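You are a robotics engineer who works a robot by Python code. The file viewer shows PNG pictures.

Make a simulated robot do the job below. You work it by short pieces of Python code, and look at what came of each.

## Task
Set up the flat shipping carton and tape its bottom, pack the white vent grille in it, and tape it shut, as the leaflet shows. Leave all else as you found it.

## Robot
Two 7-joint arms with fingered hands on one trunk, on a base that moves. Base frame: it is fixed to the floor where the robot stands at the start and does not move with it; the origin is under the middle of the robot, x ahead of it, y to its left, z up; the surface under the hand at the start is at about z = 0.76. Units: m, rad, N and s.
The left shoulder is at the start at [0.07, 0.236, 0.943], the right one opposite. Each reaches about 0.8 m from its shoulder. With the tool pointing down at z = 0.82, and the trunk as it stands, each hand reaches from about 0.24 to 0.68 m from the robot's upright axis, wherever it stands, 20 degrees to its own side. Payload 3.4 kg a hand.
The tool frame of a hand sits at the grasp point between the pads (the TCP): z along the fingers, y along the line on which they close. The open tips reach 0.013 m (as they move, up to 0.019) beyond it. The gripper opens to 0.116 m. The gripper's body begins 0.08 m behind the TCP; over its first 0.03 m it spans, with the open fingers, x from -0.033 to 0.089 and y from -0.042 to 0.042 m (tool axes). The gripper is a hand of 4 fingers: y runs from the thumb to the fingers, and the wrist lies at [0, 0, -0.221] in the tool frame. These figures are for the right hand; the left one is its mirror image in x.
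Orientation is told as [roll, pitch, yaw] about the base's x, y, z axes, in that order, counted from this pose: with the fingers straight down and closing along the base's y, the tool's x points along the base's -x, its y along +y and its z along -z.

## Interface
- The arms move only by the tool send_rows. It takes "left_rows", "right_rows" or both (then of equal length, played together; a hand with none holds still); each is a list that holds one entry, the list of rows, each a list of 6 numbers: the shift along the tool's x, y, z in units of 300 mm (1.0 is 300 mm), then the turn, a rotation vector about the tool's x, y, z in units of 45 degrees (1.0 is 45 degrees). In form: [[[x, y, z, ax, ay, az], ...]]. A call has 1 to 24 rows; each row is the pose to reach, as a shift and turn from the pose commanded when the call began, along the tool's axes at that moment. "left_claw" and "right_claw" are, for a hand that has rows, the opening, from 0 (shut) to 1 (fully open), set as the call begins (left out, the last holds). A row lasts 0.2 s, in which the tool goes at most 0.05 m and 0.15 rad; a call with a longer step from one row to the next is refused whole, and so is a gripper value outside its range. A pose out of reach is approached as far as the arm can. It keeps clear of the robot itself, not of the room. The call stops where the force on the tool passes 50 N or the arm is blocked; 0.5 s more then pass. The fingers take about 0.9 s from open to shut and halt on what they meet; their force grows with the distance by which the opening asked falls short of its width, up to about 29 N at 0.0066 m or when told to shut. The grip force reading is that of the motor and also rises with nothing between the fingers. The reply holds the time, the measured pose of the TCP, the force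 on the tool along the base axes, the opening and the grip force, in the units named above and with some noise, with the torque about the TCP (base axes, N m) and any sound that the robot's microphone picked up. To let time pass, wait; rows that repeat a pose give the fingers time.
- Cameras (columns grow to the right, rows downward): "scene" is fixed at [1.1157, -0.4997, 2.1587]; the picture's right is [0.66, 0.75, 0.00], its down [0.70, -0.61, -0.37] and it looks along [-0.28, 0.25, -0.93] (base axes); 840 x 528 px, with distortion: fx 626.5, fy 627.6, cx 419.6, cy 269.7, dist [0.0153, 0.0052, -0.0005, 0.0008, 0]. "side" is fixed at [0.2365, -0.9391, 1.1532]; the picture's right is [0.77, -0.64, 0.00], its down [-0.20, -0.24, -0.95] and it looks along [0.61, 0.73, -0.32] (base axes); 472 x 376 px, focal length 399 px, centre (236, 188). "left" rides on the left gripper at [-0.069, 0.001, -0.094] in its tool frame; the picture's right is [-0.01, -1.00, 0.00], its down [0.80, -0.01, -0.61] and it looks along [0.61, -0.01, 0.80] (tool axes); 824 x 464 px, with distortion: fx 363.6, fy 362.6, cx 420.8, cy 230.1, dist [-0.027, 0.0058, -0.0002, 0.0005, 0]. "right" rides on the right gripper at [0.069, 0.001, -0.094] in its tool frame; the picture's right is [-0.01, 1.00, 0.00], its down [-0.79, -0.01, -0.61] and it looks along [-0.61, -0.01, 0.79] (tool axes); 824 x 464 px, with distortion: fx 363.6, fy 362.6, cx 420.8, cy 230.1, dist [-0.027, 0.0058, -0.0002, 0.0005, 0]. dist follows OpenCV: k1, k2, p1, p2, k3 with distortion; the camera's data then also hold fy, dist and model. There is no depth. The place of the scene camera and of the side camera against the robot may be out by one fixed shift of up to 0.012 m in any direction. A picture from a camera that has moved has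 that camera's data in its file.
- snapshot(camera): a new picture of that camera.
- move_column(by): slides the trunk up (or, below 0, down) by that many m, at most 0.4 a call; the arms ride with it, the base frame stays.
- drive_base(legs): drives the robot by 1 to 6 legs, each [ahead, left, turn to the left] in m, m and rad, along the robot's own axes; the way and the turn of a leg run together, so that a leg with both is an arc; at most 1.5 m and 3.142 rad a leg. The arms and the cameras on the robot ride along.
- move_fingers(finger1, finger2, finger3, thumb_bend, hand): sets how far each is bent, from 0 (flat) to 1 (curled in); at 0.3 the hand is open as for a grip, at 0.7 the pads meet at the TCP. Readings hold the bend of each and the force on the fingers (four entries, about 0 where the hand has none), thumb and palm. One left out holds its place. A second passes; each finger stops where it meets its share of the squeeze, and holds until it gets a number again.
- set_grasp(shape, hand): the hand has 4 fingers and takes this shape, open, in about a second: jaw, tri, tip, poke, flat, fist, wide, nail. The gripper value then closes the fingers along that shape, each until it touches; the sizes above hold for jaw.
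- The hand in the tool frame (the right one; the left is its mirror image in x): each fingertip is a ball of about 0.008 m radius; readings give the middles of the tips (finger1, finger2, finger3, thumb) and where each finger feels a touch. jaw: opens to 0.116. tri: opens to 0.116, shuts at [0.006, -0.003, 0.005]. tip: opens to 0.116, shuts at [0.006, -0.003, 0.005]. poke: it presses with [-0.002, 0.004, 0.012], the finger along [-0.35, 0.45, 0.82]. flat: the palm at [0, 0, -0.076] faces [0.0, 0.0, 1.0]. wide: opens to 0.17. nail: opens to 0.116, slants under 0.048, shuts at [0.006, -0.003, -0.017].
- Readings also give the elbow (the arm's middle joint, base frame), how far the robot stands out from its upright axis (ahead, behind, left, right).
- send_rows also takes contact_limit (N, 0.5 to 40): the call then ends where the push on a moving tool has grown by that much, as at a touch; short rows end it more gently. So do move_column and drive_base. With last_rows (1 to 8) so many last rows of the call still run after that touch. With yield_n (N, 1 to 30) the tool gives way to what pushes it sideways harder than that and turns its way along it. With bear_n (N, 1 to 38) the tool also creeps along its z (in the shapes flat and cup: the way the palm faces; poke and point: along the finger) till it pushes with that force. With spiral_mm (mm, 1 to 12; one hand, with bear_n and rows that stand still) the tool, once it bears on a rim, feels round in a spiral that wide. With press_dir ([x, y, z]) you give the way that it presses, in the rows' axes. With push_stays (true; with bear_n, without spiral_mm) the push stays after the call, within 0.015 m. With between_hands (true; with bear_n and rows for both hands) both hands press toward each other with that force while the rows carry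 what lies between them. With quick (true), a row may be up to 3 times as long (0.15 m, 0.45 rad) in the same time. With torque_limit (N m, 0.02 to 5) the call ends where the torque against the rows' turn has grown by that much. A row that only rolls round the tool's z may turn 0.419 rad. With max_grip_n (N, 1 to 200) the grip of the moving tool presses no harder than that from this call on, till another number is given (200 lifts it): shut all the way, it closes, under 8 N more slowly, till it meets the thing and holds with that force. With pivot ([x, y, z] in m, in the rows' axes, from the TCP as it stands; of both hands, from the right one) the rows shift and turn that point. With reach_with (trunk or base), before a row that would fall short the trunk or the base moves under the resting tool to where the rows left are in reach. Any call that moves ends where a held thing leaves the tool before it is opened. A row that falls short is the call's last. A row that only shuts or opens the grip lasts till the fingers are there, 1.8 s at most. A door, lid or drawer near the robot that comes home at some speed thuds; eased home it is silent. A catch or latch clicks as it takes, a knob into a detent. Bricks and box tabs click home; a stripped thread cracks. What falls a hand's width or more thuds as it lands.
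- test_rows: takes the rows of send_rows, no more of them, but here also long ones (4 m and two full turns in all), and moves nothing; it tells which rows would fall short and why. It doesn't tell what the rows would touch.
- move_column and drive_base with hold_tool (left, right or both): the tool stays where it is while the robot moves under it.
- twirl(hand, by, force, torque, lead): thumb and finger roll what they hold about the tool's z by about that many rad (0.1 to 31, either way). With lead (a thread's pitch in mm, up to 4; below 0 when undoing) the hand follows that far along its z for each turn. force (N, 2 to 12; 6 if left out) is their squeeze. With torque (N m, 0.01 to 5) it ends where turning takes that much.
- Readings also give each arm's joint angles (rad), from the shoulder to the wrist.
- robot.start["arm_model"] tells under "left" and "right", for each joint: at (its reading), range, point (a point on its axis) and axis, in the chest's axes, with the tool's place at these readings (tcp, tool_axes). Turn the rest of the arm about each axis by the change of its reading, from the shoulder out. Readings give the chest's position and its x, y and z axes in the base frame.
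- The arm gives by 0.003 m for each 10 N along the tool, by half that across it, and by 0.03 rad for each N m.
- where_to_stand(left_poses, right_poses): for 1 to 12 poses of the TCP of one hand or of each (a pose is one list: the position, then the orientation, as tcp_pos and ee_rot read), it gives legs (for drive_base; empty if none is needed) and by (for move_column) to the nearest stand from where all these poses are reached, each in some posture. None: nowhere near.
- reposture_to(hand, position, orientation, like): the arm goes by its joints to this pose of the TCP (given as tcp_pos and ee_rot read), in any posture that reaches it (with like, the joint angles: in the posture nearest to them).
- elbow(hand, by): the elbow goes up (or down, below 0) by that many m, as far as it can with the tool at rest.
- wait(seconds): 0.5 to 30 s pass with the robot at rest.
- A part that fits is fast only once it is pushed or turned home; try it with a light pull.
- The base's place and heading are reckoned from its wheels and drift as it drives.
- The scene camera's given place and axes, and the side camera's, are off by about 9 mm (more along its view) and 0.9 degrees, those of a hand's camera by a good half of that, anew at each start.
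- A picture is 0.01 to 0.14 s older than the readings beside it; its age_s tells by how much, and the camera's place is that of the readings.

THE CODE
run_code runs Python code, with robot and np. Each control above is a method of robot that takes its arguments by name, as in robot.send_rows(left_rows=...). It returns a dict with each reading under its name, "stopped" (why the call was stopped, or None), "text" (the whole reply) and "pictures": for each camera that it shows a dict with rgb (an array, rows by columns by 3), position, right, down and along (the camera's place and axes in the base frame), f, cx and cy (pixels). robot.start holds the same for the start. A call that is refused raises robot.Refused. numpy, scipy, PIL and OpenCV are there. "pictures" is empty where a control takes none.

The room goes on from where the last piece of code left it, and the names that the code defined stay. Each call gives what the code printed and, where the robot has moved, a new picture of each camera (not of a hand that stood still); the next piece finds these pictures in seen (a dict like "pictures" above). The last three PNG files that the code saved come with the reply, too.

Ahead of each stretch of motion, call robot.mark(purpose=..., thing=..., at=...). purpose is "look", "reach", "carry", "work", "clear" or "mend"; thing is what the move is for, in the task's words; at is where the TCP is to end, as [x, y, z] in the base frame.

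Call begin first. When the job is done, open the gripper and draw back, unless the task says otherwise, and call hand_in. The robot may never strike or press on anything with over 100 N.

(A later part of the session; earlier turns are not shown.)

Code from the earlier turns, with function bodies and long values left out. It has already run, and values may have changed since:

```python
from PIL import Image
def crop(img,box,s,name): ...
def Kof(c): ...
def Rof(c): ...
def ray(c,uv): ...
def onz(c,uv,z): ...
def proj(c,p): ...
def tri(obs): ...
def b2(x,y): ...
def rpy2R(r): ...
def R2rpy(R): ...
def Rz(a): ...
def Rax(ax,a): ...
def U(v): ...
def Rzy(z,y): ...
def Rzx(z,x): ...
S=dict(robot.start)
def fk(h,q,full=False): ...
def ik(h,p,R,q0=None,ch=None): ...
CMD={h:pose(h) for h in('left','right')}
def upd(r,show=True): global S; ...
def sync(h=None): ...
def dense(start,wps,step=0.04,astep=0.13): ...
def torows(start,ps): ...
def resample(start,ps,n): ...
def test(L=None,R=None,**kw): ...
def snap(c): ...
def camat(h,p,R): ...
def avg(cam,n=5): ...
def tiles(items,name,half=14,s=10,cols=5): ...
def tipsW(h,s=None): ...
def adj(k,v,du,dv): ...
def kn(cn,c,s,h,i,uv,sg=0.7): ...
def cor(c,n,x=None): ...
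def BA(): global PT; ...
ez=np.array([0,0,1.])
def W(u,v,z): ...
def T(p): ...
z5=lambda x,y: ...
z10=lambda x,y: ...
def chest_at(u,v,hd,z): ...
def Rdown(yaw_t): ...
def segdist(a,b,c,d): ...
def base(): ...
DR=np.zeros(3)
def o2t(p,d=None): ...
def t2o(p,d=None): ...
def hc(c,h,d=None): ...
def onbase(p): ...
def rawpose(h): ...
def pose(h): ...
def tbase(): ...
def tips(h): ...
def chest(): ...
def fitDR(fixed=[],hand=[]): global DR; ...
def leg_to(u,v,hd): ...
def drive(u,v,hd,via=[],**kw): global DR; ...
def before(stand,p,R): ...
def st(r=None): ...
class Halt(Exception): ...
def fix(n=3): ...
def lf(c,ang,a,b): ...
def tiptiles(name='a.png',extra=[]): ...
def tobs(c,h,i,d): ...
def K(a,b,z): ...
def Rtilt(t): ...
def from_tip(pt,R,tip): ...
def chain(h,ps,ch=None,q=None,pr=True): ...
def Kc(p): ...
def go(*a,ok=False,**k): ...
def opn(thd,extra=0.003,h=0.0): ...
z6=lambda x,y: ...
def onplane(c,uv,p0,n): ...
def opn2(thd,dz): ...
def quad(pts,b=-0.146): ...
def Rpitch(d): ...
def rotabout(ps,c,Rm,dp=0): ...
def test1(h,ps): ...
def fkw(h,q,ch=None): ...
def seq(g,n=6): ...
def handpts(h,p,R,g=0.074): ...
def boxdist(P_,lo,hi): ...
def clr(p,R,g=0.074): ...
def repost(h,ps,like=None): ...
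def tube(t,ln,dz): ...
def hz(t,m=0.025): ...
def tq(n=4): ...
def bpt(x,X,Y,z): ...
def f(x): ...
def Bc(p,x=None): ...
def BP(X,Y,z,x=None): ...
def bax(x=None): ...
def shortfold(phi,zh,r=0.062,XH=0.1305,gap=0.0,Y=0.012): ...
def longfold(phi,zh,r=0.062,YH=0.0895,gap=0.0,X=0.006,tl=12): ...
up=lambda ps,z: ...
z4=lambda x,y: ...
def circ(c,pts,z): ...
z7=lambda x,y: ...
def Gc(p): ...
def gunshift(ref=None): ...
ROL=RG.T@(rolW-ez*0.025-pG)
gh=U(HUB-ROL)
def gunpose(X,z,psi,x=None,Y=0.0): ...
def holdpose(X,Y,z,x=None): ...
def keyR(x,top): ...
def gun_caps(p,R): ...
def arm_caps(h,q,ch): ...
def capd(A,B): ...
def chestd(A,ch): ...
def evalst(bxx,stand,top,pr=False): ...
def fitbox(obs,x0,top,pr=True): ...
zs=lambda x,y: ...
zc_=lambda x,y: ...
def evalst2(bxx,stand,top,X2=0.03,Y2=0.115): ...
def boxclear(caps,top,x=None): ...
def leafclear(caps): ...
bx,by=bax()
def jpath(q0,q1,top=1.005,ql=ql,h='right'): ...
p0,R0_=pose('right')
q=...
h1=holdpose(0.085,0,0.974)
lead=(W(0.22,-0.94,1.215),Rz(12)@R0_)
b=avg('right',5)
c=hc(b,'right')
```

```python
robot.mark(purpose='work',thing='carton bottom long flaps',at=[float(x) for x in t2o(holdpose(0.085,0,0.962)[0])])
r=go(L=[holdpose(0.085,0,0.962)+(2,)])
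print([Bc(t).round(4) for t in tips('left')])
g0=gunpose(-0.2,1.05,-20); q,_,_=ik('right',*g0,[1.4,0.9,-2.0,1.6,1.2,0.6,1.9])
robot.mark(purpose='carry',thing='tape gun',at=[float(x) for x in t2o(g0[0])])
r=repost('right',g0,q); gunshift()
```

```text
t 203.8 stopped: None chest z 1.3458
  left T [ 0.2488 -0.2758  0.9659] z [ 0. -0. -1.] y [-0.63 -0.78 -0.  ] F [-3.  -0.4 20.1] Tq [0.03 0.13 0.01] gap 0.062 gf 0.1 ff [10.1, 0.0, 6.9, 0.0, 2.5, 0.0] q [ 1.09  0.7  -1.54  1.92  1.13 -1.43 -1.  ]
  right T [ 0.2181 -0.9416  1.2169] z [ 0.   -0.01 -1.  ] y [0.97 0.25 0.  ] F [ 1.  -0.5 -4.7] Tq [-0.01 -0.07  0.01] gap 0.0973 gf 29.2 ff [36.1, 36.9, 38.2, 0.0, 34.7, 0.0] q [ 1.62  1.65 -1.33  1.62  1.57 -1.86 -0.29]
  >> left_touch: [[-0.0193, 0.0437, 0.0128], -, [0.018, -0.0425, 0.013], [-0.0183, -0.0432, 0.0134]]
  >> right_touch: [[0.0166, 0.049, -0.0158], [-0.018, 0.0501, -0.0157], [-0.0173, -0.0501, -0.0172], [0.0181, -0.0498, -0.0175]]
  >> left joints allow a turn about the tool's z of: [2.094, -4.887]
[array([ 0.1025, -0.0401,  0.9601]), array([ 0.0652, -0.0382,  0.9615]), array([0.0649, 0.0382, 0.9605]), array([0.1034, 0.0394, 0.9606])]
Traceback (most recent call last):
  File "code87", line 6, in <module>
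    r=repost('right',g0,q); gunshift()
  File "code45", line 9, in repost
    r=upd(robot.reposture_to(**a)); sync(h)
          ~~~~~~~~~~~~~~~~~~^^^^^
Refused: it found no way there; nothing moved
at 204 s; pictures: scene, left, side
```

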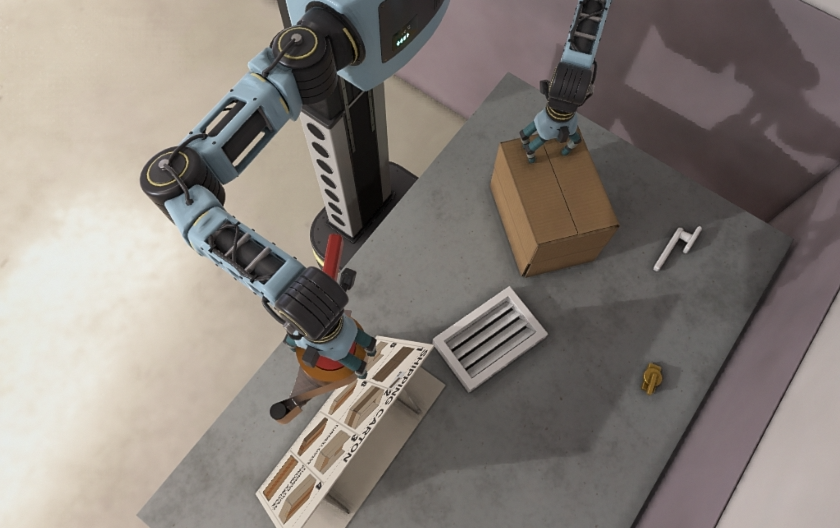

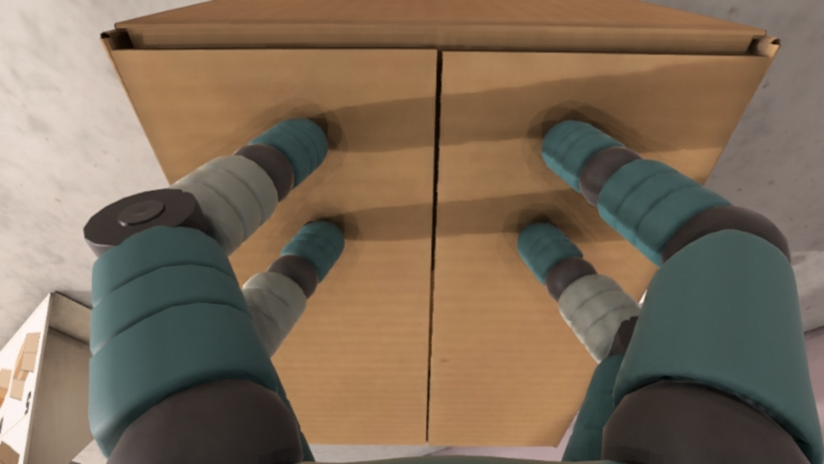

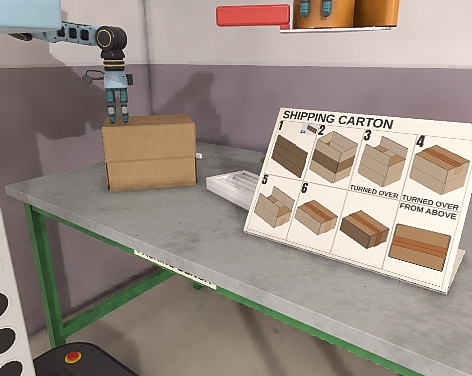

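```python
ch=chest(); q0=np.array(S['right_joint angles']); ql=np.array(S['left_joint angles'])
def dev(q0,q1,h='right'):
    P_=np.array([fkw(h,q0+(q1-q0)*s,ch)[0] for s in np.linspace(0,1,21)]); a_,b_=P_[0],P_[-1]; d=b_-a_
    t=np.clip((P_-a_)@d/(d@d),0,1); return round(np.linalg.norm(P_-a_-t[:,None]*d,axis=1).max(),3), round(min(a_[2],b_[2])-P_[:,2].min(),3)
print(q.round(2),dev(q0,q))
for s in np.linspace(0,1,11):
    qq=q0+(q-q0)*s; p,R,_=fkw('right',qq,ch); print(round(s,1),qq.round(2),T(p).round(3),U(R[:,2]).round(2) if False else R[:,2].round(2),dev(q0,qq) if s>0 else '')
for X,zz,ps,Y in[(-0.25,1.1,-20,0),(-0.25,1.1,-20,0.05),(-0.3,1.1,-20,0.0),(-0.3,1.12,-10,0.0),(-0.25,1.12,0,0.0),(-0.35,1.12,-10,0.0)]:
    p,R=gunpose(X,zz,ps,Y=Y); qq,e1,_=ik('right',p,R,[1.4,0.9,-2.0,1.6,1.2,0.6,1.9],ch)
    print((X,zz,ps,Y),qq.round(2),round(e1,4),np.array(jpath(q0,qq,0.96,ql)),dev(q0,qq))
```

```text
[ 1.49  0.77 -2.02  1.43  1.15  0.55  2.03] (np.float64(0.163), np.float64(0.016))
0.0 [ 1.62  1.65 -1.33  1.62  1.57 -1.86 -0.29] [ 0.215 -0.943  1.218] [ 0.01 -0.   -1.  ] 
0.1 [ 1.6   1.56 -1.4   1.6   1.53 -1.61 -0.06] [ 0.283 -0.928  1.195] [ 0.17 -0.   -0.99] (np.float64(0.001), np.float64(0.0))
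0.2 [ 1.59  1.47 -1.47  1.58  1.49 -1.37  0.17] [ 0.347 -0.906  1.178] [ 0.33  0.02 -0.94] (np.float64(0.005), np.float64(0.0))
0.3 [ 1.58  1.38 -1.54  1.56  1.45 -1.13  0.41] [ 0.406 -0.875  1.165] [ 0.47  0.07 -0.88] (np.float64(0.012), np.float64(0.0))
0.4 [ 1.56  1.3  -1.61  1.54  1.4  -0.89  0.64] [ 0.456 -0.835  1.156] [ 0.59  0.15 -0.79] (np.float64(0.022), np.float64(0.0))
0.5 [ 1.55  1.21 -1.68  1.53  1.36 -0.65  0.87] [ 0.497 -0.787  1.152] [ 0.68  0.25 -0.68] (np.float64(0.036), np.float64(0.0))
0.6 [ 1.54  1.12 -1.75  1.51  1.32 -0.41  1.1 ] [ 0.526 -0.731  1.15 ] [ 0.74  0.38 -0.56] (np.float64(0.054), np.float64(0.0))
0.7 [ 1.53  1.03 -1.82  1.49  1.28 -0.17  1.33] [ 0.541 -0.67   1.152] [ 0.74  0.52 -0.43] (np.float64(0.076), np.float64(0.001))
0.8 [ 1.51  0.95 -1.89  1.47  1.24  0.07  1.56] [ 0.541 -0.607  1.155] [ 0.69  0.66 -0.29] (np.float64(0.102), np.float64(0.005))
0.9 [ 1.5   0.86 -1.96  1.45  1.19  0.31  1.79] [ 0.526 -0.545  1.16 ] [ 0.6   0.79 -0.14] (np.float64(0.131), np.float64(0.01))
1.0 [ 1.49  0.77 -2.02  1.43  1.15  0.55  2.03] [ 0.497 -0.488  1.166] [ 0.45  0.89 -0.  ] (np.float64(0.163), np.float64(0.016))
(-0.25, 1.1, -20, 0) [ 1.65  0.73 -2.14  1.29  1.03  0.61  2.32] 0.0 [0.09  0.153 0.238 0.253 1.176] (np.float64(0.171), np.float64(0.041))
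(-0.25, 1.1, -20, 0.05) [ 1.61  0.54 -2.13  1.09  1.06  0.61  2.37] 0.0 [0.088 0.153 0.238 0.25  1.17 ] (np.float64(0.182), np.float64(0.046))
(-0.3, 1.1, -20, 0.0) [ 1.63  0.59 -2.22  0.96  0.96  0.77  2.54] 0.0 [0.081 0.189 0.238 0.303 1.168] (np.float64(0.189), np.float64(0.049))
(-0.3, 1.12, -10, 0.0) [ 1.7   0.68 -2.19  1.15  0.95  0.67  2.32] 0.0 [0.093 0.202 0.238 0.284 1.182] (np.float64(0.179), np.float64(0.036))
(-0.25, 1.12, 0, 0.0) [ 1.65  0.84 -2.    1.54  1.06  0.42  1.85] 0.0 [0.096 0.169 0.238 0.215 1.189] (np.float64(0.161), np.float64(0.029))
(-0.35, 1.12, -10, 0.0) [ 1.63  0.51 -2.26  0.75  0.9   0.86  2.54] 0.0 [0.084 0.24  0.238 0.333 1.169] (np.float64(0.205), np.float64(0.049))
at 204 s; pictures: none, as the robot has not moved
```

```python
top=0.953
p0,R0_=CMD['right']; pa,Ra,_=fkw('right',q0,ch); pb,Rb,_=fkw('right',q,ch)
SW=[]
for s in np.linspace(0,1,11)[1:]:
    p,R,_=fkw('right',q0+(q-q0)*s,ch); SW.append((p+(p0-pa)*(1-s)+(g0[0]-pb)*s,R))
SW[-1]=g0
print(len(dense(CMD['right'],SW)))
KS=[(-0.17,-0.05,-35),(-0.135,0.012,-25),(-0.05,0.012,-15),(-0.04,0.012,0),(-0.03,0.012,15),(-0.01,0.012,28),(0.04,0.012,38),(0.14,0.005,50),(0.145,-0.05,60),(0.20,-0.05,40)]
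rows=torows(CMD['right'],SW); t=robot.test_rows(right_rows=[rows]); print(t['text'])
rows=torows(CMD['right'],SW+[gunpose(X,top+z,ps) for X,z,ps in KS]); t=robot.test_rows(right_rows=[rows]); print(t['text'])
print({k:v for k,v in t.items() if k not in('text','pictures')})
```

```text
23
every row is in reach
right fingertips at the last pose, as now bent (base frame): [[1.076, 0.05, 1.183], [1.075, 0.051, 1.145], [0.974, 0.098, 1.154], [0.977, 0.097, 1.191]]
right hand would fall short: row 17, 18, 19, 20 (row 17: the arm would meet the other arm; short by 0.048 m and 0.14 rad; another posture of the arm reaches the last pose; with reach_with the robot looks for a place from which the rows are in reach)
right fingertips at the last pose, as now bent (base frame): [[0.568, 0.289, 1.051], [0.597, 0.275, 1.031], [0.54, 0.302, 0.939], [0.511, 0.315, 0.961]]
{'stopped': None, 'right hand would fall short': 'row 17, 18, 19, 20 (row 17: the arm would meet the other arm; short by 0.048 m and 0.14 rad; another posture of the arm reaches the last pose; with reach_with the robot looks for a place from which the rows are in reach)', 'right fingertips at the last pose, as now bent (base frame)': [[0.568, 0.289, 1.051], [0.597, 0.275, 1.031], [0.54, 0.302, 0.939], [0.511, 0.315, 0.961]]}
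at 204 s; pictures: scene, side
```

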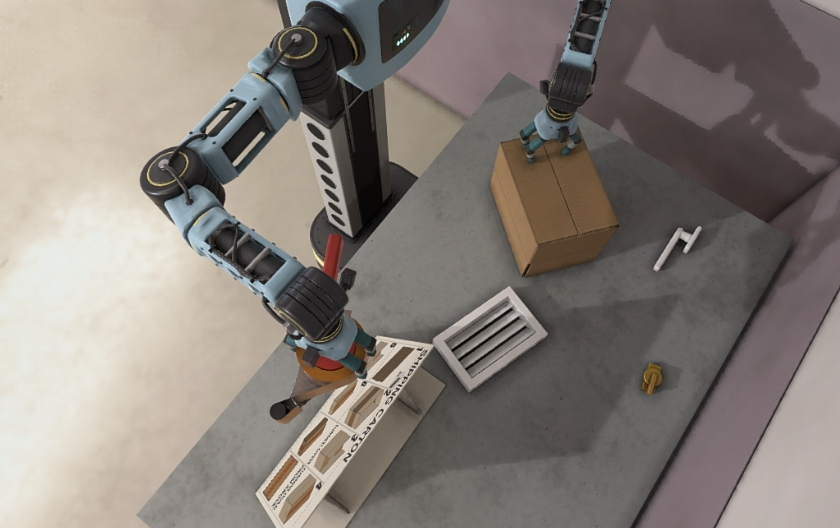

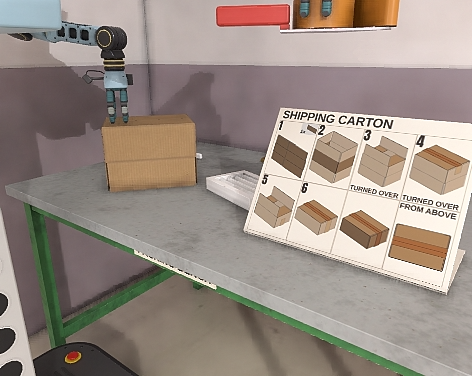

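```python
robot.mark(purpose='carry',thing='tape gun',at=[float(x) for x in t2o(g0[0])])
r=go(R=SW,step=0.047,astep=0.145); gunshift()
```

```text
t 209.6 stopped: None chest z 1.3454
  left T [ 0.2491 -0.2751  0.9666] z [-0. -0. -1.] y [-0.63 -0.77  0.  ] F [-0.  -0.1 16.7] Tq [-0.03  0.2  -0.07] gap 0.062 gf 0.1 ff [8.2, 2.0, 3.5, 0.0, 3.9, 0.0] q [ 1.09  0.7  -1.54  1.92  1.13 -1.44 -1.  ]
  right T [ 0.4963 -0.4875  1.1681] z [ 0.63  0.77 -0.  ] y [ 0.77 -0.63 -0.08] F [ 0.5 -0.4 -4. ] Tq [-0.01 -0.01 -0.01] gap 0.0967 gf 28.8 ff [35.5, 38.2, 38.6, 0.1, 34.5, 0.0] q [ 0.61  0.63 -0.68  1.47  2.25 -0.44  0.24]
  >> left_touch: [[-0.0173, 0.0432, 0.0129], [0.0194, 0.0442, 0.0126], [0.0189, -0.0436, 0.0131], [-0.0213, -0.0433, 0.0131]]
  >> right_touch: [[0.0171, 0.049, -0.0158], [-0.0174, 0.0503, -0.0156], [-0.0173, -0.0511, -0.0171], [0.0184, -0.05, -0.0158]]
  >> right joints allow a turn about the tool's z of: [3.142, -3.316]
gun shift px [(-1, 0, 0.61), (-1, 1, 0.87)]
at 210 s; pictures: scene, right, side
```

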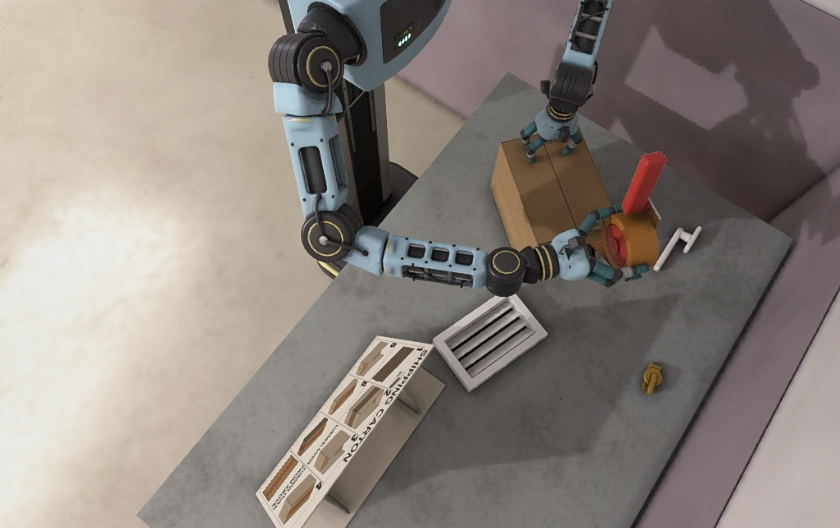

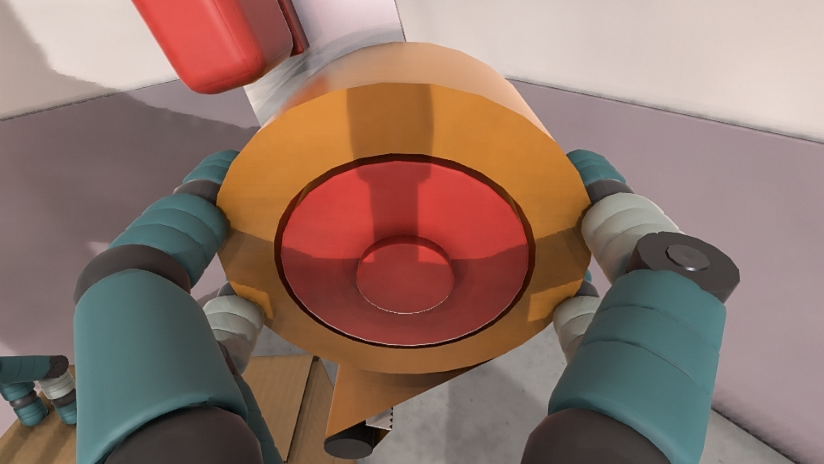

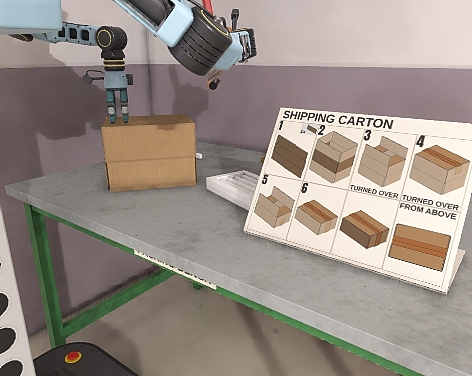

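```python
ch=chest(); q0=np.array(S['right_joint angles'])
print([k for k in S if 'elbow' in k], T(o2t(np.array(S['right_elbow']))) if 'right_elbow' in S else '')
qL1=np.array(S['left_joint angles']); qL2,_,_=ik('left',*holdpose(0.03,0.115,0.965),qL1,ch)
def sim(KS,q,top=0.953):
    prev=None
    for i,(X,z,ps) in enumerate(KS):
        g=gunpose(X,top+z,ps)
        if prev is not None:
            for w_ in dense(prev,[g],0.02,0.07): q,e1,e2=ik('right',*w_,q,ch)
        else: q,e1,e2=ik('right',*g,q,ch)
        prev=g; p,R,pw=fkw('right',q,ch); A=arm_caps('right',q,ch)
        print((X,z,ps),q.round(2),round(e1,4),'elbow',T(pw[3]).round(2),'leaf',round(leafclear(A),3),'box',round(boxclear(A,top),3),'L1',round(capd(A[1:]+gun_caps(*g),arm_caps('left',qL1,ch)),3),'L2',round(capd(A[1:]+gun_caps(*g),arm_caps('left',qL2,ch)),3),'chest',round(chestd(gun_caps(*g)+A[2:],ch),3))
sim([(-0.2,0.097,-20)]+KS,q0)
```

```text
['left_elbow', 'right_elbow'] [ 0.0706 -0.7707  1.1673]
(-0.2, 0.097, -20) [ 0.61  0.62 -0.67  1.44  2.26 -0.46  0.23] 0.0 elbow [ 0.07 -0.77  1.17] leaf 0.127 box 0.194 L1 0.205 L2 0.182 chest 0.334
(-0.17, -0.05, -35) [ 0.53  0.28 -0.51  0.81  2.43 -0.79 -0.13] 0.0 elbow [ 0.08 -0.69  1.13] leaf 0.077 box 0.061 L1 0.212 L2 0.172 chest 0.352
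(-0.135, 0.012, -25) [ 0.38  0.49 -0.61  1.42  2.32 -0.46  0.02] 0.0 elbow [ 0.03 -0.74  1.12] leaf 0.117 box 0.091 L1 0.156 L2 0.121 chest 0.287
(-0.05, 0.012, -15) [ 0.22  0.54 -0.74  1.77  2.17 -0.16 -0.05] 0.0 elbow [-0.   -0.75  1.11] leaf 0.195 box 0.087 L1 0.04 L2 0.049 chest 0.196
(-0.04, 0.012, 0) [ 0.22  0.57 -0.85  1.87  2.02 -0.02 -0.18] 0.0 elbow [-0.01 -0.75  1.11] leaf 0.224 box 0.091 L1 -0.036 L2 0.028 chest 0.163
(-0.03, 0.012, 15) [ 0.25  0.59 -1.02  1.93  1.93  0.13 -0.36] 0.0 elbow [-0.   -0.76  1.12] leaf 0.242 box 0.076 L1 -0.063 L2 0.011 chest 0.132
(-0.01, 0.012, 28) [ 0.27  0.56 -1.16  1.94  1.89  0.27 -0.6 ] 0.0 elbow [-0.   -0.75  1.11] leaf 0.257 box 0.057 L1 -0.068 L2 0.005 chest 0.1
(0.04, 0.012, 38) [ 0.23  0.47 -1.3   1.93  1.86  0.41 -0.86] 0.0 elbow [-0.01 -0.72  1.1 ] leaf 0.27 box 0.041 L1 -0.078 L2 0.014 chest 0.059
(0.14, 0.005, 50) [ 0.11  0.24 -1.49  1.76  1.66  0.59 -1.08] 0.0 elbow [-0.05 -0.66  1.07] leaf 0.304 box 0.088 L1 -0.001 L2 0.076 chest 0.043
(0.145, -0.05, 60) [ 0.16  0.14 -1.61  1.43  1.4   0.72 -0.88] 0.0 elbow [-0.04 -0.63  1.07] leaf 0.307 box 0.076 L1 0.055 L2 0.106 chest 0.116
(0.2, -0.05, 40) [ 0.1   0.11 -1.6   1.53  1.49  0.7  -0.72] 0.0 elbow [-0.05 -0.63  1.07] leaf 0.32 box 0.11 L1 0.056 L2 0.139 chest 0.075
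at 210 s; pictures: none, as the robot has not moved
```

```python
def rol():
    p,R=pose('right'); c=Bc(p+R@ROL); h=R@gh; return np.r_[c[0],c[1],c[2]-top,np.degrees(np.arctan2(h@bx,h@ez))].round(4)
def Fb(h):
    F=Rz(np.degrees(DR[2]))@np.array(S[h+'_contact_force']); return np.array([F@bx,F@by,F[2]]).round(1)
g1=gunpose(-0.14,top-0.047,-35)
robot.mark(purpose='work',thing='tape the carton bottom',at=[float(x) for x in t2o(g1[0])])
r=go(R=[gunpose(-0.185,top+0.0,-31),gunpose(-0.172,top-0.035,-35),gunpose(-0.156,top-0.047,-35)],show=False)
print(rol(),Fb('right'))
r=go(R=[gunpose(-0.136,top-0.047,-35)+(5,)],contact_limit=3.0,ok=True)
print(rol(),Fb('right'),Fb('left'))
```

```text
[ -0.1564  -0.0002  -0.045  -35.038 ] [ 0.7 -0.6 -4.3]
t 213.1 stopped: stopped in row 5 (right hand): the force on the tool changed by as much as was asked; the commanded pose now lies on the row's line, as far along as the tool got chest z 1.3461
  left T [ 0.2491 -0.2744  0.9668] z [-0. -0. -1.] y [-0.63 -0.78  0.  ] F [-0.5  0.3  5.7] Tq [-0.03  0.03 -0.05] gap 0.0638 gf 0.0 ff [2.4, 0.5, 1.6, 0.0, 1.2, 0.1] q [ 1.09  0.7  -1.54  1.93  1.13 -1.44 -1.  ]
  right T [ 0.4754 -0.4704  1.0085] z [ 0.63  0.77 -0.  ] y [ 0.73 -0.6  -0.34] F [ 0.9 -0.6 -5.1] Tq [-0.12 -0.12 -0.01] gap 0.0967 gf 29.5 ff [36.9, 37.9, 37.6, 0.1, 34.5, 0.1] q [ 0.42  0.33 -0.52  1.04  2.4  -0.68 -0.09]
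  >> left_touch: [[-0.018, 0.0442, 0.0133], [0.0204, 0.0439, 0.0131], [0.0199, -0.0426, 0.013], [-0.0141, -0.0443, 0.0129]]
  >> right_touch: [[0.0178, 0.0493, -0.0162], [-0.0183, 0.0498, -0.0166], [-0.0169, -0.0499, -0.0171], [0.0177, -0.0499, -0.0157]]
  >> right joints allow a turn about the tool's z of: [3.316, -2.967]
  >> heard: rip
  >> stopped in row 5 (right hand): the force on the tool changed by as much as was asked; the commanded pose now lies on the row's line, as far along as the tool got
[ -0.1446  -0.0003  -0.0467 -34.694 ] [-1.1  0.1 -5.1] [ 0.6 -0.1  5.7]
at 213 s; pictures: scene, right, side
```

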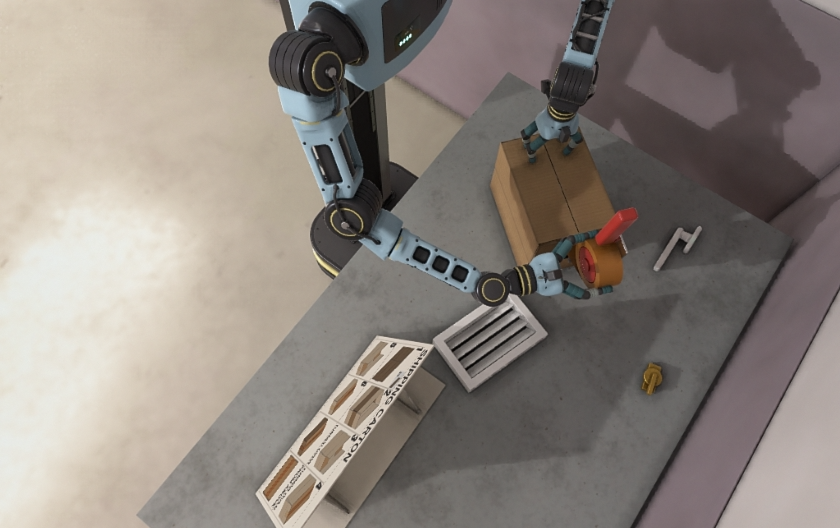

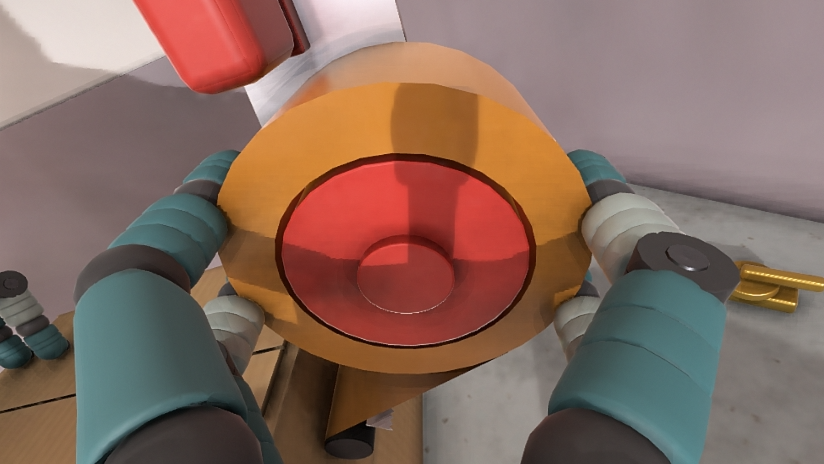

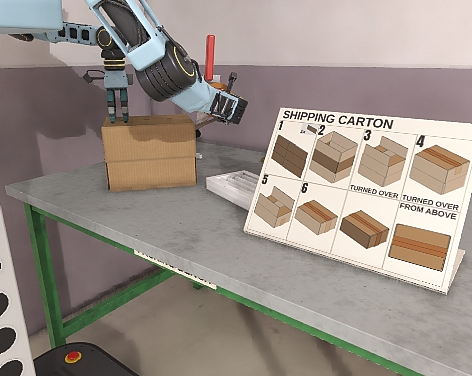

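```python
print(r['text'])
b=avg('right',4); a=avg('left',2); cs,cd=fix()
crop(b['rgb'],(230,320,470,464),6,'a.png')
Image.fromarray(a['rgb']).save('b.png')
crop(cd['rgb'],(90,80,260,210),7,'c.png')
print([Bc(t).round(4) for t in tips('left')], Bc(CMD['left'][0]), Bc(pose('left')[0]))
```

```text
clock: 213.1
left_tcp_pos: [0.7325, 0.2171, 0.9668]
left_ee_rot: [0.003, -0.003, 2.704]
left_contact_force: [-0.6, 0.2, 5.7]
left_ft_torque: [-0.03, 0.02, -0.05]
left_finger_gap: 0.0638
left_grip_force: 0.0
left_shape: jaw
left_bend: [0.48, 0.48, 0.48, 0.48]
left_finger forces: [2.4, 0.5, 1.6, 0.0, 1.2, 0.1]
left_fingertips: [[-0.0187, 0.0401, 0.0051], [0.0189, 0.04, 0.0051], [0.0189, -0.039, 0.004], [-0.0194, -0.0397, 0.0056]]
left_touch: [[-0.018, 0.0442, 0.0133], [0.0204, 0.0439, 0.0131], [0.0199, -0.0426, 0.013], [-0.0141, -0.0443, 0.0129]]
left_joint angles: [1.094, 0.702, -1.541, 1.927, 1.131, -1.442, -0.995]
left_elbow: [0.5509, 0.458, 1.2434]
right_tcp_pos: [0.9994, 0.0815, 1.0085]
right_ee_rot: [-1.561, 1.229, 2.709]
right_contact_force: [1.0, -0.4, -5.1]
right_ft_torque: [-0.09, -0.14, -0.01]
right_finger_gap: 0.0967
right_grip_force: 29.5
right_shape: wide
right_bend: [0.38, 0.37, 0.37, 0.37]
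right_finger forces: [36.9, 37.9, 37.6, 0.1, 34.5, 0.1]
right_fingertips: [[0.0195, 0.0539, 0.0051], [-0.02, 0.0549, 0.0055], [-0.0184, -0.0565, 0.0052], [0.0194, -0.0568, 0.0048]]
right_touch: [[0.0178, 0.0493, -0.0162], [-0.0183, 0.0498, -0.0166], [-0.0169, -0.0499, -0.0171], [0.0177, -0.0499, -0.0157]]
right_joint angles: [0.419, 0.33, -0.524, 1.04, 2.403, -0.681, -0.086]
right_elbow: [0.6416, -0.2406, 1.1151]
right joints allow a turn about the tool's z of: [3.316, -2.967]
trunk travel left (down, up): [-0.852, 0.088]
robot x, y, heading: [0.3761, 0.0146, 0.238]
stands out: [0.683, 0.263, 0.451, 0.381]
chest position: [0.3795, 0.0142, 1.3461]
chest axes: [[0.9724, 0.2334, -0.0029], [-0.2334, 0.9724, 0.0001], [0.0028, 0.0006, 1.0]]
heard: rip
stopped in row 5 (right hand): the force on the tool changed by as much as was asked; the commanded pose now lies on the row's line, as far along as the tool got
[array([ 0.1036, -0.0386,  0.9619]), array([ 0.066 , -0.0384,  0.9618]), array([0.0662, 0.0406, 0.9626]), array([0.1045, 0.0412, 0.9611])] [ 0.085 -0.     0.962] [0.085  0.0016 0.9668]
at 213 s; pictures: a.png, b.png, c.png
```

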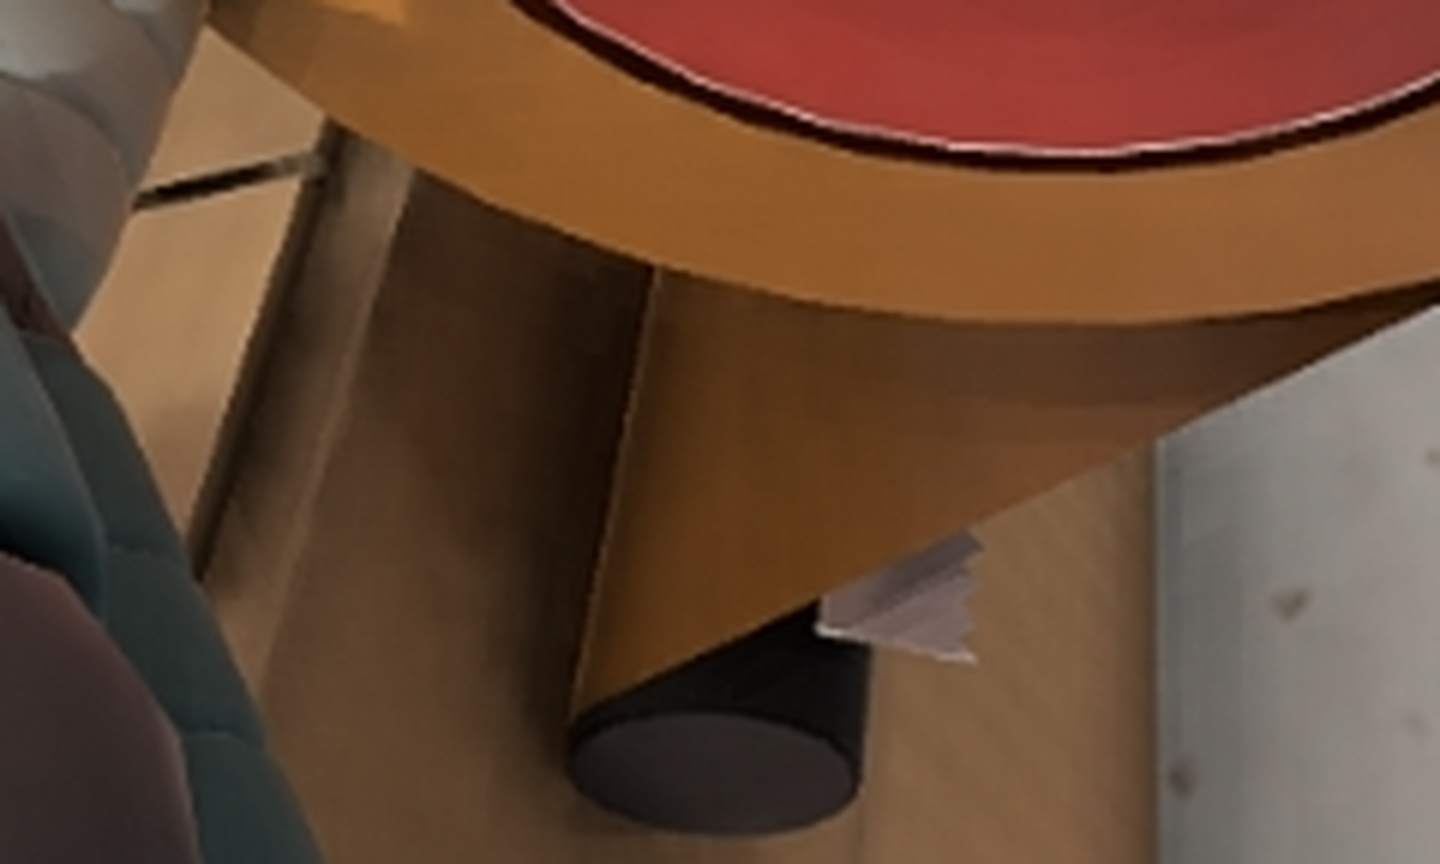

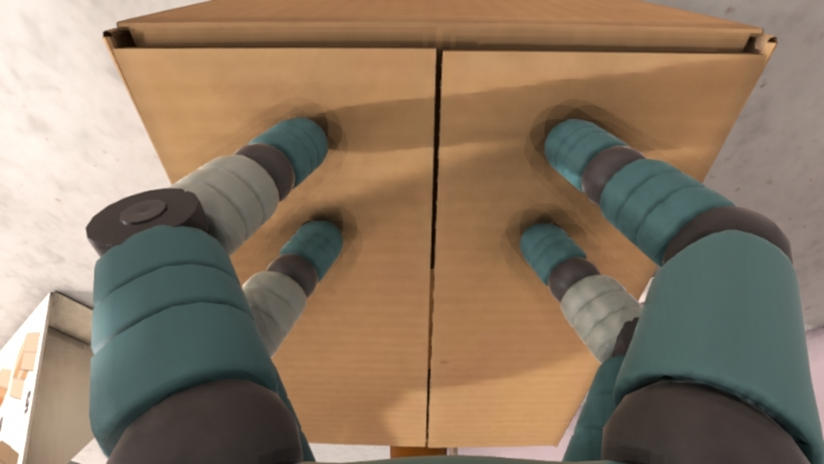

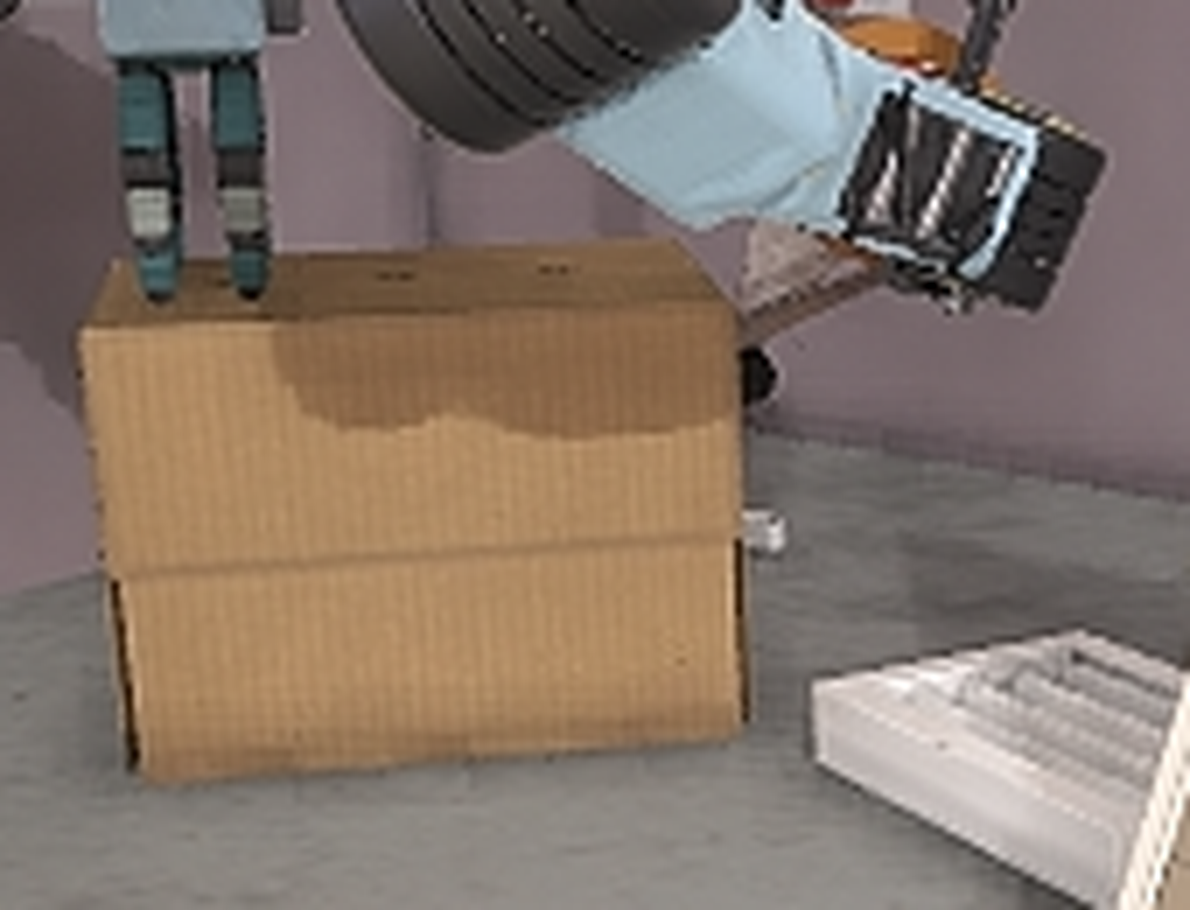

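```python
sync('left'); pl,Rl=CMD['left']
r=go(L=[(pl-ez*0.0025,Rl,1),(pl-ez*0.0025,Rl,6)],R=[gunpose(-0.141,top-0.047,-35)+(2,),gunpose(-0.141,top-0.006,-33)+(5,)])
print(rol(),Fb('right'),Fb('left'))
b=avg('right',4); crop(b['rgb'],(230,320,470,464),6,'a.png')
cs,cd=fix(); crop(cs['rgb'],(480,170,680,310),6,'b.png')
```

```text
t 215.1 stopped: None chest z 1.3451
  left T [ 0.2498 -0.2743  0.9667] z [-0.  0. -1.] y [-0.63 -0.78  0.  ] F [-3.5  1.2  9.2] Tq [ 0.13 -0.06  0.02] gap 0.0617 gf 0.0 ff [2.1, 1.0, 3.4, 0.0, 2.8, 0.0] q [ 1.09  0.7  -1.54  1.93  1.13 -1.44 -1.  ]
  right T [ 0.4704 -0.4679  1.0507] z [ 0.63  0.78 -0.  ] y [ 0.74 -0.6  -0.3 ] F [ 3.3 -3.  -4.4] Tq [-0.41 -0.45 -0.05] gap 0.0967 gf 29.3 ff [38.4, 38.9, 37.2, 0.0, 33.9, 0.1] q [ 0.39  0.42 -0.56  1.26  2.35 -0.57  0.04]
  >> left_touch: [[-0.0168, 0.0429, 0.0127], [0.0195, 0.0437, 0.0136], [0.0196, -0.0428, 0.0129], [-0.0173, -0.0422, 0.0129]]
  >> right_touch: [[0.0175, 0.0489, -0.0162], [-0.0178, 0.0497, -0.015], [-0.0169, -0.0503, -0.0171], [0.0185, -0.05, -0.0156]]
  >> left joints allow a turn about the tool's z of: [2.094, -4.712]
  >> right joints allow a turn about the tool's z of: [3.142, -3.142]
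  >> heard: rip
[ -0.1435  -0.0015  -0.0073 -32.2876] [-4.4 -0.2 -4.4] [ 3.5 -1.3  9.2]
at 215 s; pictures: scene, right, side, a.png, b.png
```

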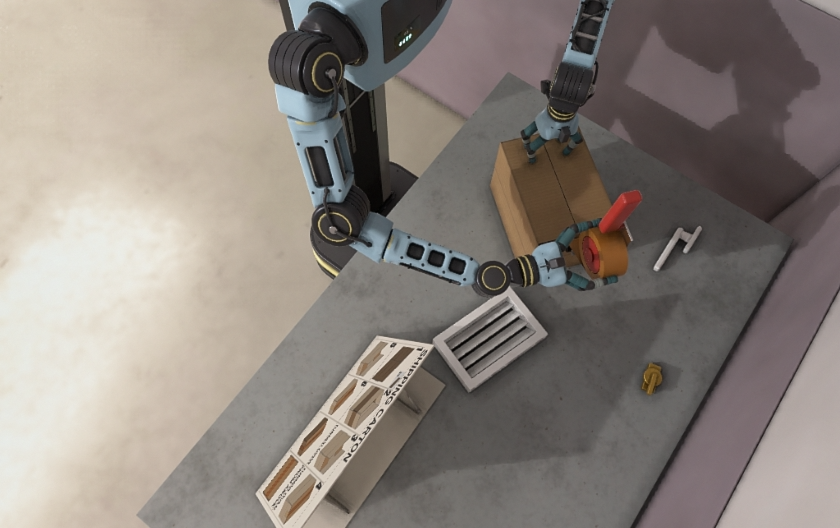

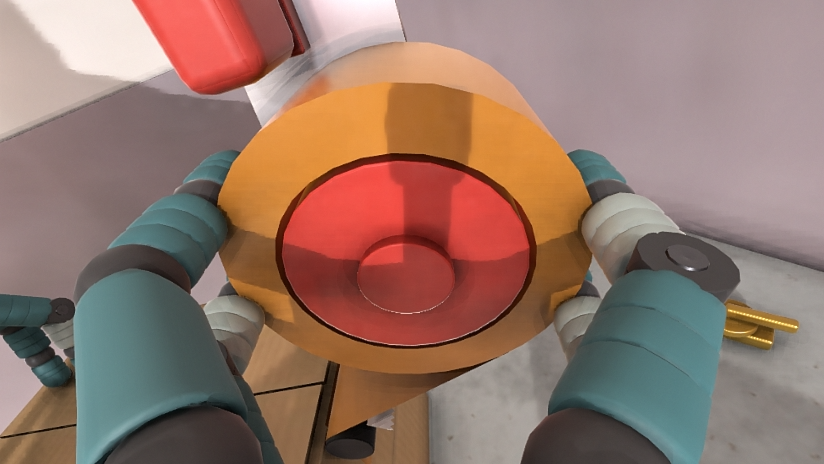

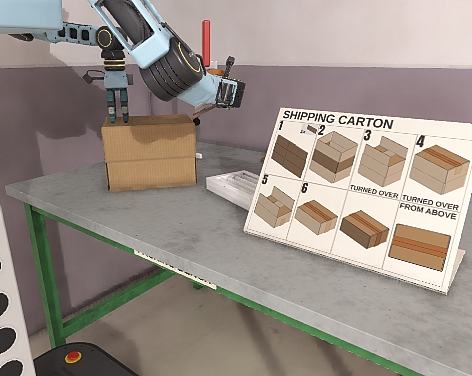

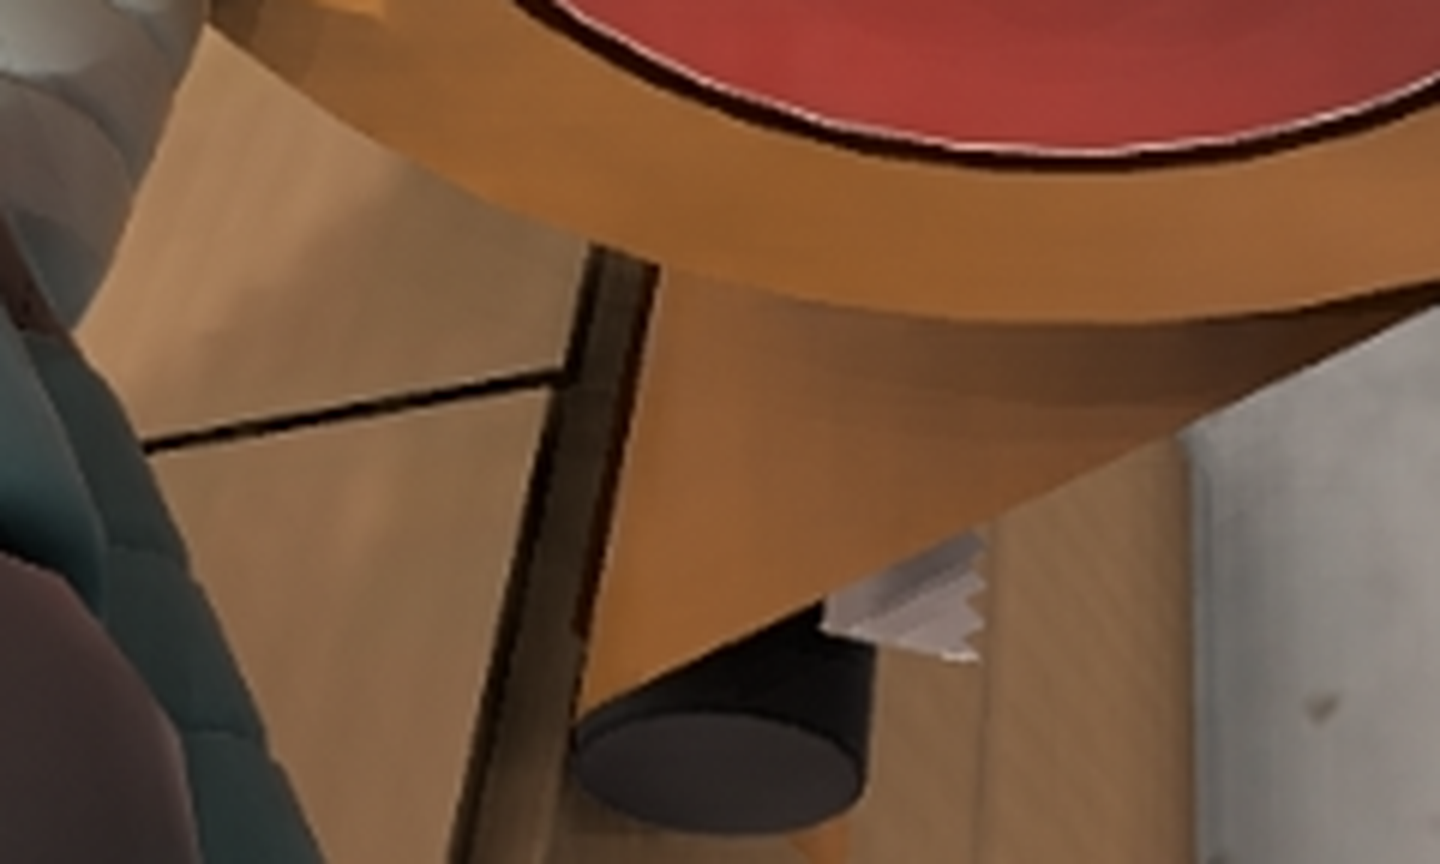

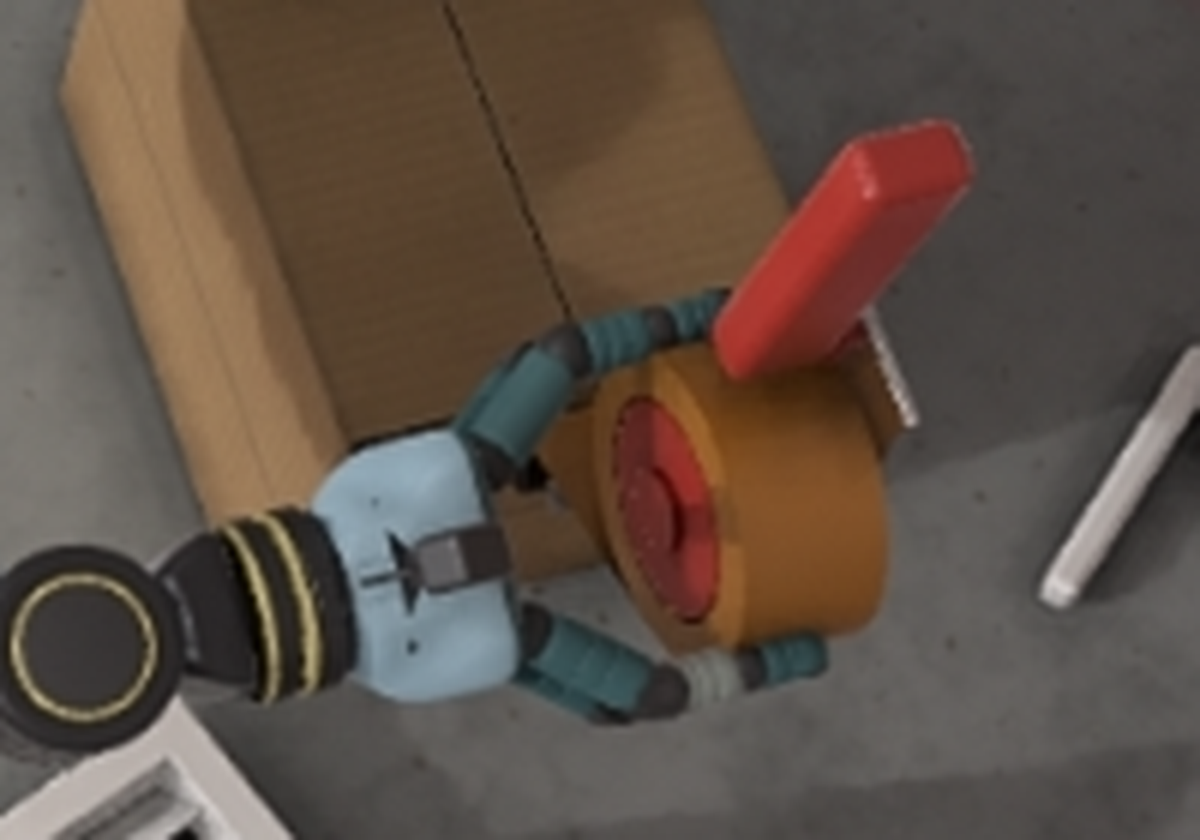

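```python
c=hc(b,'right')
for uv in[(230+560/6,320+380/6),(230+150/6,320+445/6),(5,437)]: print('seam',Bc(onz(c,uv,top)))
p,R=pose('right')
print('roller near end predicted',proj(c,p+R@(ROL+[0,0,-0.025])),'seen',(230+718/6,320+772/6))
print('wall pt',Bc(onplane(c,(230+845/6,320+850/6),BP(-0.1315,0,0.9),bx)))
gunshift()
a=avg('left',2); c=hc(a,'left')
for uv in[(439,52),(428,444)]: print('seam L',Bc(onz(c,uv,top)))
```

```text
seam [-0.1255  0.0046  0.953 ]
seam [-0.0807  0.005   0.953 ]
seam [0.1235 0.0037 0.953 ]
roller near end predicted [349.6401 443.3215] seen (349.6666666666667, 448.66666666666663)
wall pt [-0.1315 -0.015   0.8918]
gun shift px [(0, 0, 0.68), (0, 2, 0.76)]
seam L [ 0.1269 -0.0001  0.953 ]
seam L [-0.1219  0.0023  0.953 ]
at 215 s; pictures: none, as the robot has not moved
```

```python
wp=[]
for th in(0,30,60,90):
    t_=np.radians(th); wp.append(gunpose(-0.129-0.0118*np.cos(t_),top-0.002+0.0118*np.sin(t_),-33+8*th/90,Y=0.001*th/90)+(1,))
wp.append(gunpose(-0.105,top+0.0098,-23,Y=0.002)+(2,))
r=go(R=wp,show=False); print(rol(),Fb('right'),Fb('left'),r.get('heard'))
fz=Fb('right')[2]+3.8
dz=float(np.clip((fz-7)*0.0003,-0.002,0.002)); print('fz',fz,'dz',dz)
ZT=0.0098+dz
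r=go(R=[gunpose(-0.05,top+ZT,-15,Y=0.004)+(5,)]); print(rol(),Fb('right'),Fb('left'))
b=avg('right',4); crop(b['rgb'],(230,320,470,464),6,'a.png')
cs,cd=fix(); crop(cs['rgb'],(480,150,680,310),6,'b.png'); Image.fromarray(avg('left',2)['rgb']).save('c.png')
```

```text
[ -0.1066   0.0023   0.0104 -23.1761] [ 0.3  0.4 -0.1] [1.1 0.5 8.2] rip
fz 3.6999999999999997 dz -0.00099
t 218.6 stopped: None chest z 1.3449
  left T [ 0.2497 -0.2739  0.9667] z [ 0.  0. -1.] y [-0.63 -0.78 -0.  ] F [-0.4  0.7  8.7] Tq [ 0.16 -0.    0.05] gap 0.0632 gf 0.0 ff [0.5, 2.3, 0.0, 0.1, 5.7, 0.1] q [ 1.09  0.7  -1.54  1.92  1.13 -1.44 -0.99]
  right T [ 0.3742 -0.3835  1.0833] z [0.63 0.78 0.  ] y [ 0.78 -0.63 -0.  ] F [ 0.4 -0.2  3.3] Tq [0.04 0.08 0.01] gap 0.0967 gf 28.8 ff [36.6, 37.1, 37.7, 0.1, 34.6, 0.0] q [ 0.22  0.52 -0.73  1.76  2.14 -0.18 -0.03]
  >> left_touch: [[-0.0175, 0.0431, 0.013], [0.0182, 0.0432, 0.0131], -, [-0.0178, -0.0434, 0.0137]]
  >> right_touch: [[0.0164, 0.0495, -0.0164], [-0.0182, 0.0501, -0.0159], [-0.0166, -0.0509, -0.0166], [0.0181, -0.0498, -0.0159]]
  >> right joints allow a turn about the tool's z of: [3.665, -3.142]
  >> heard: rip
[ -0.0491   0.0034   0.0108 -15.2685] [-0.4  0.1  3.3] [0.8 0.3 8.7]
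at 219 s; pictures: scene, right, side, a.png, b.png, c.png
```

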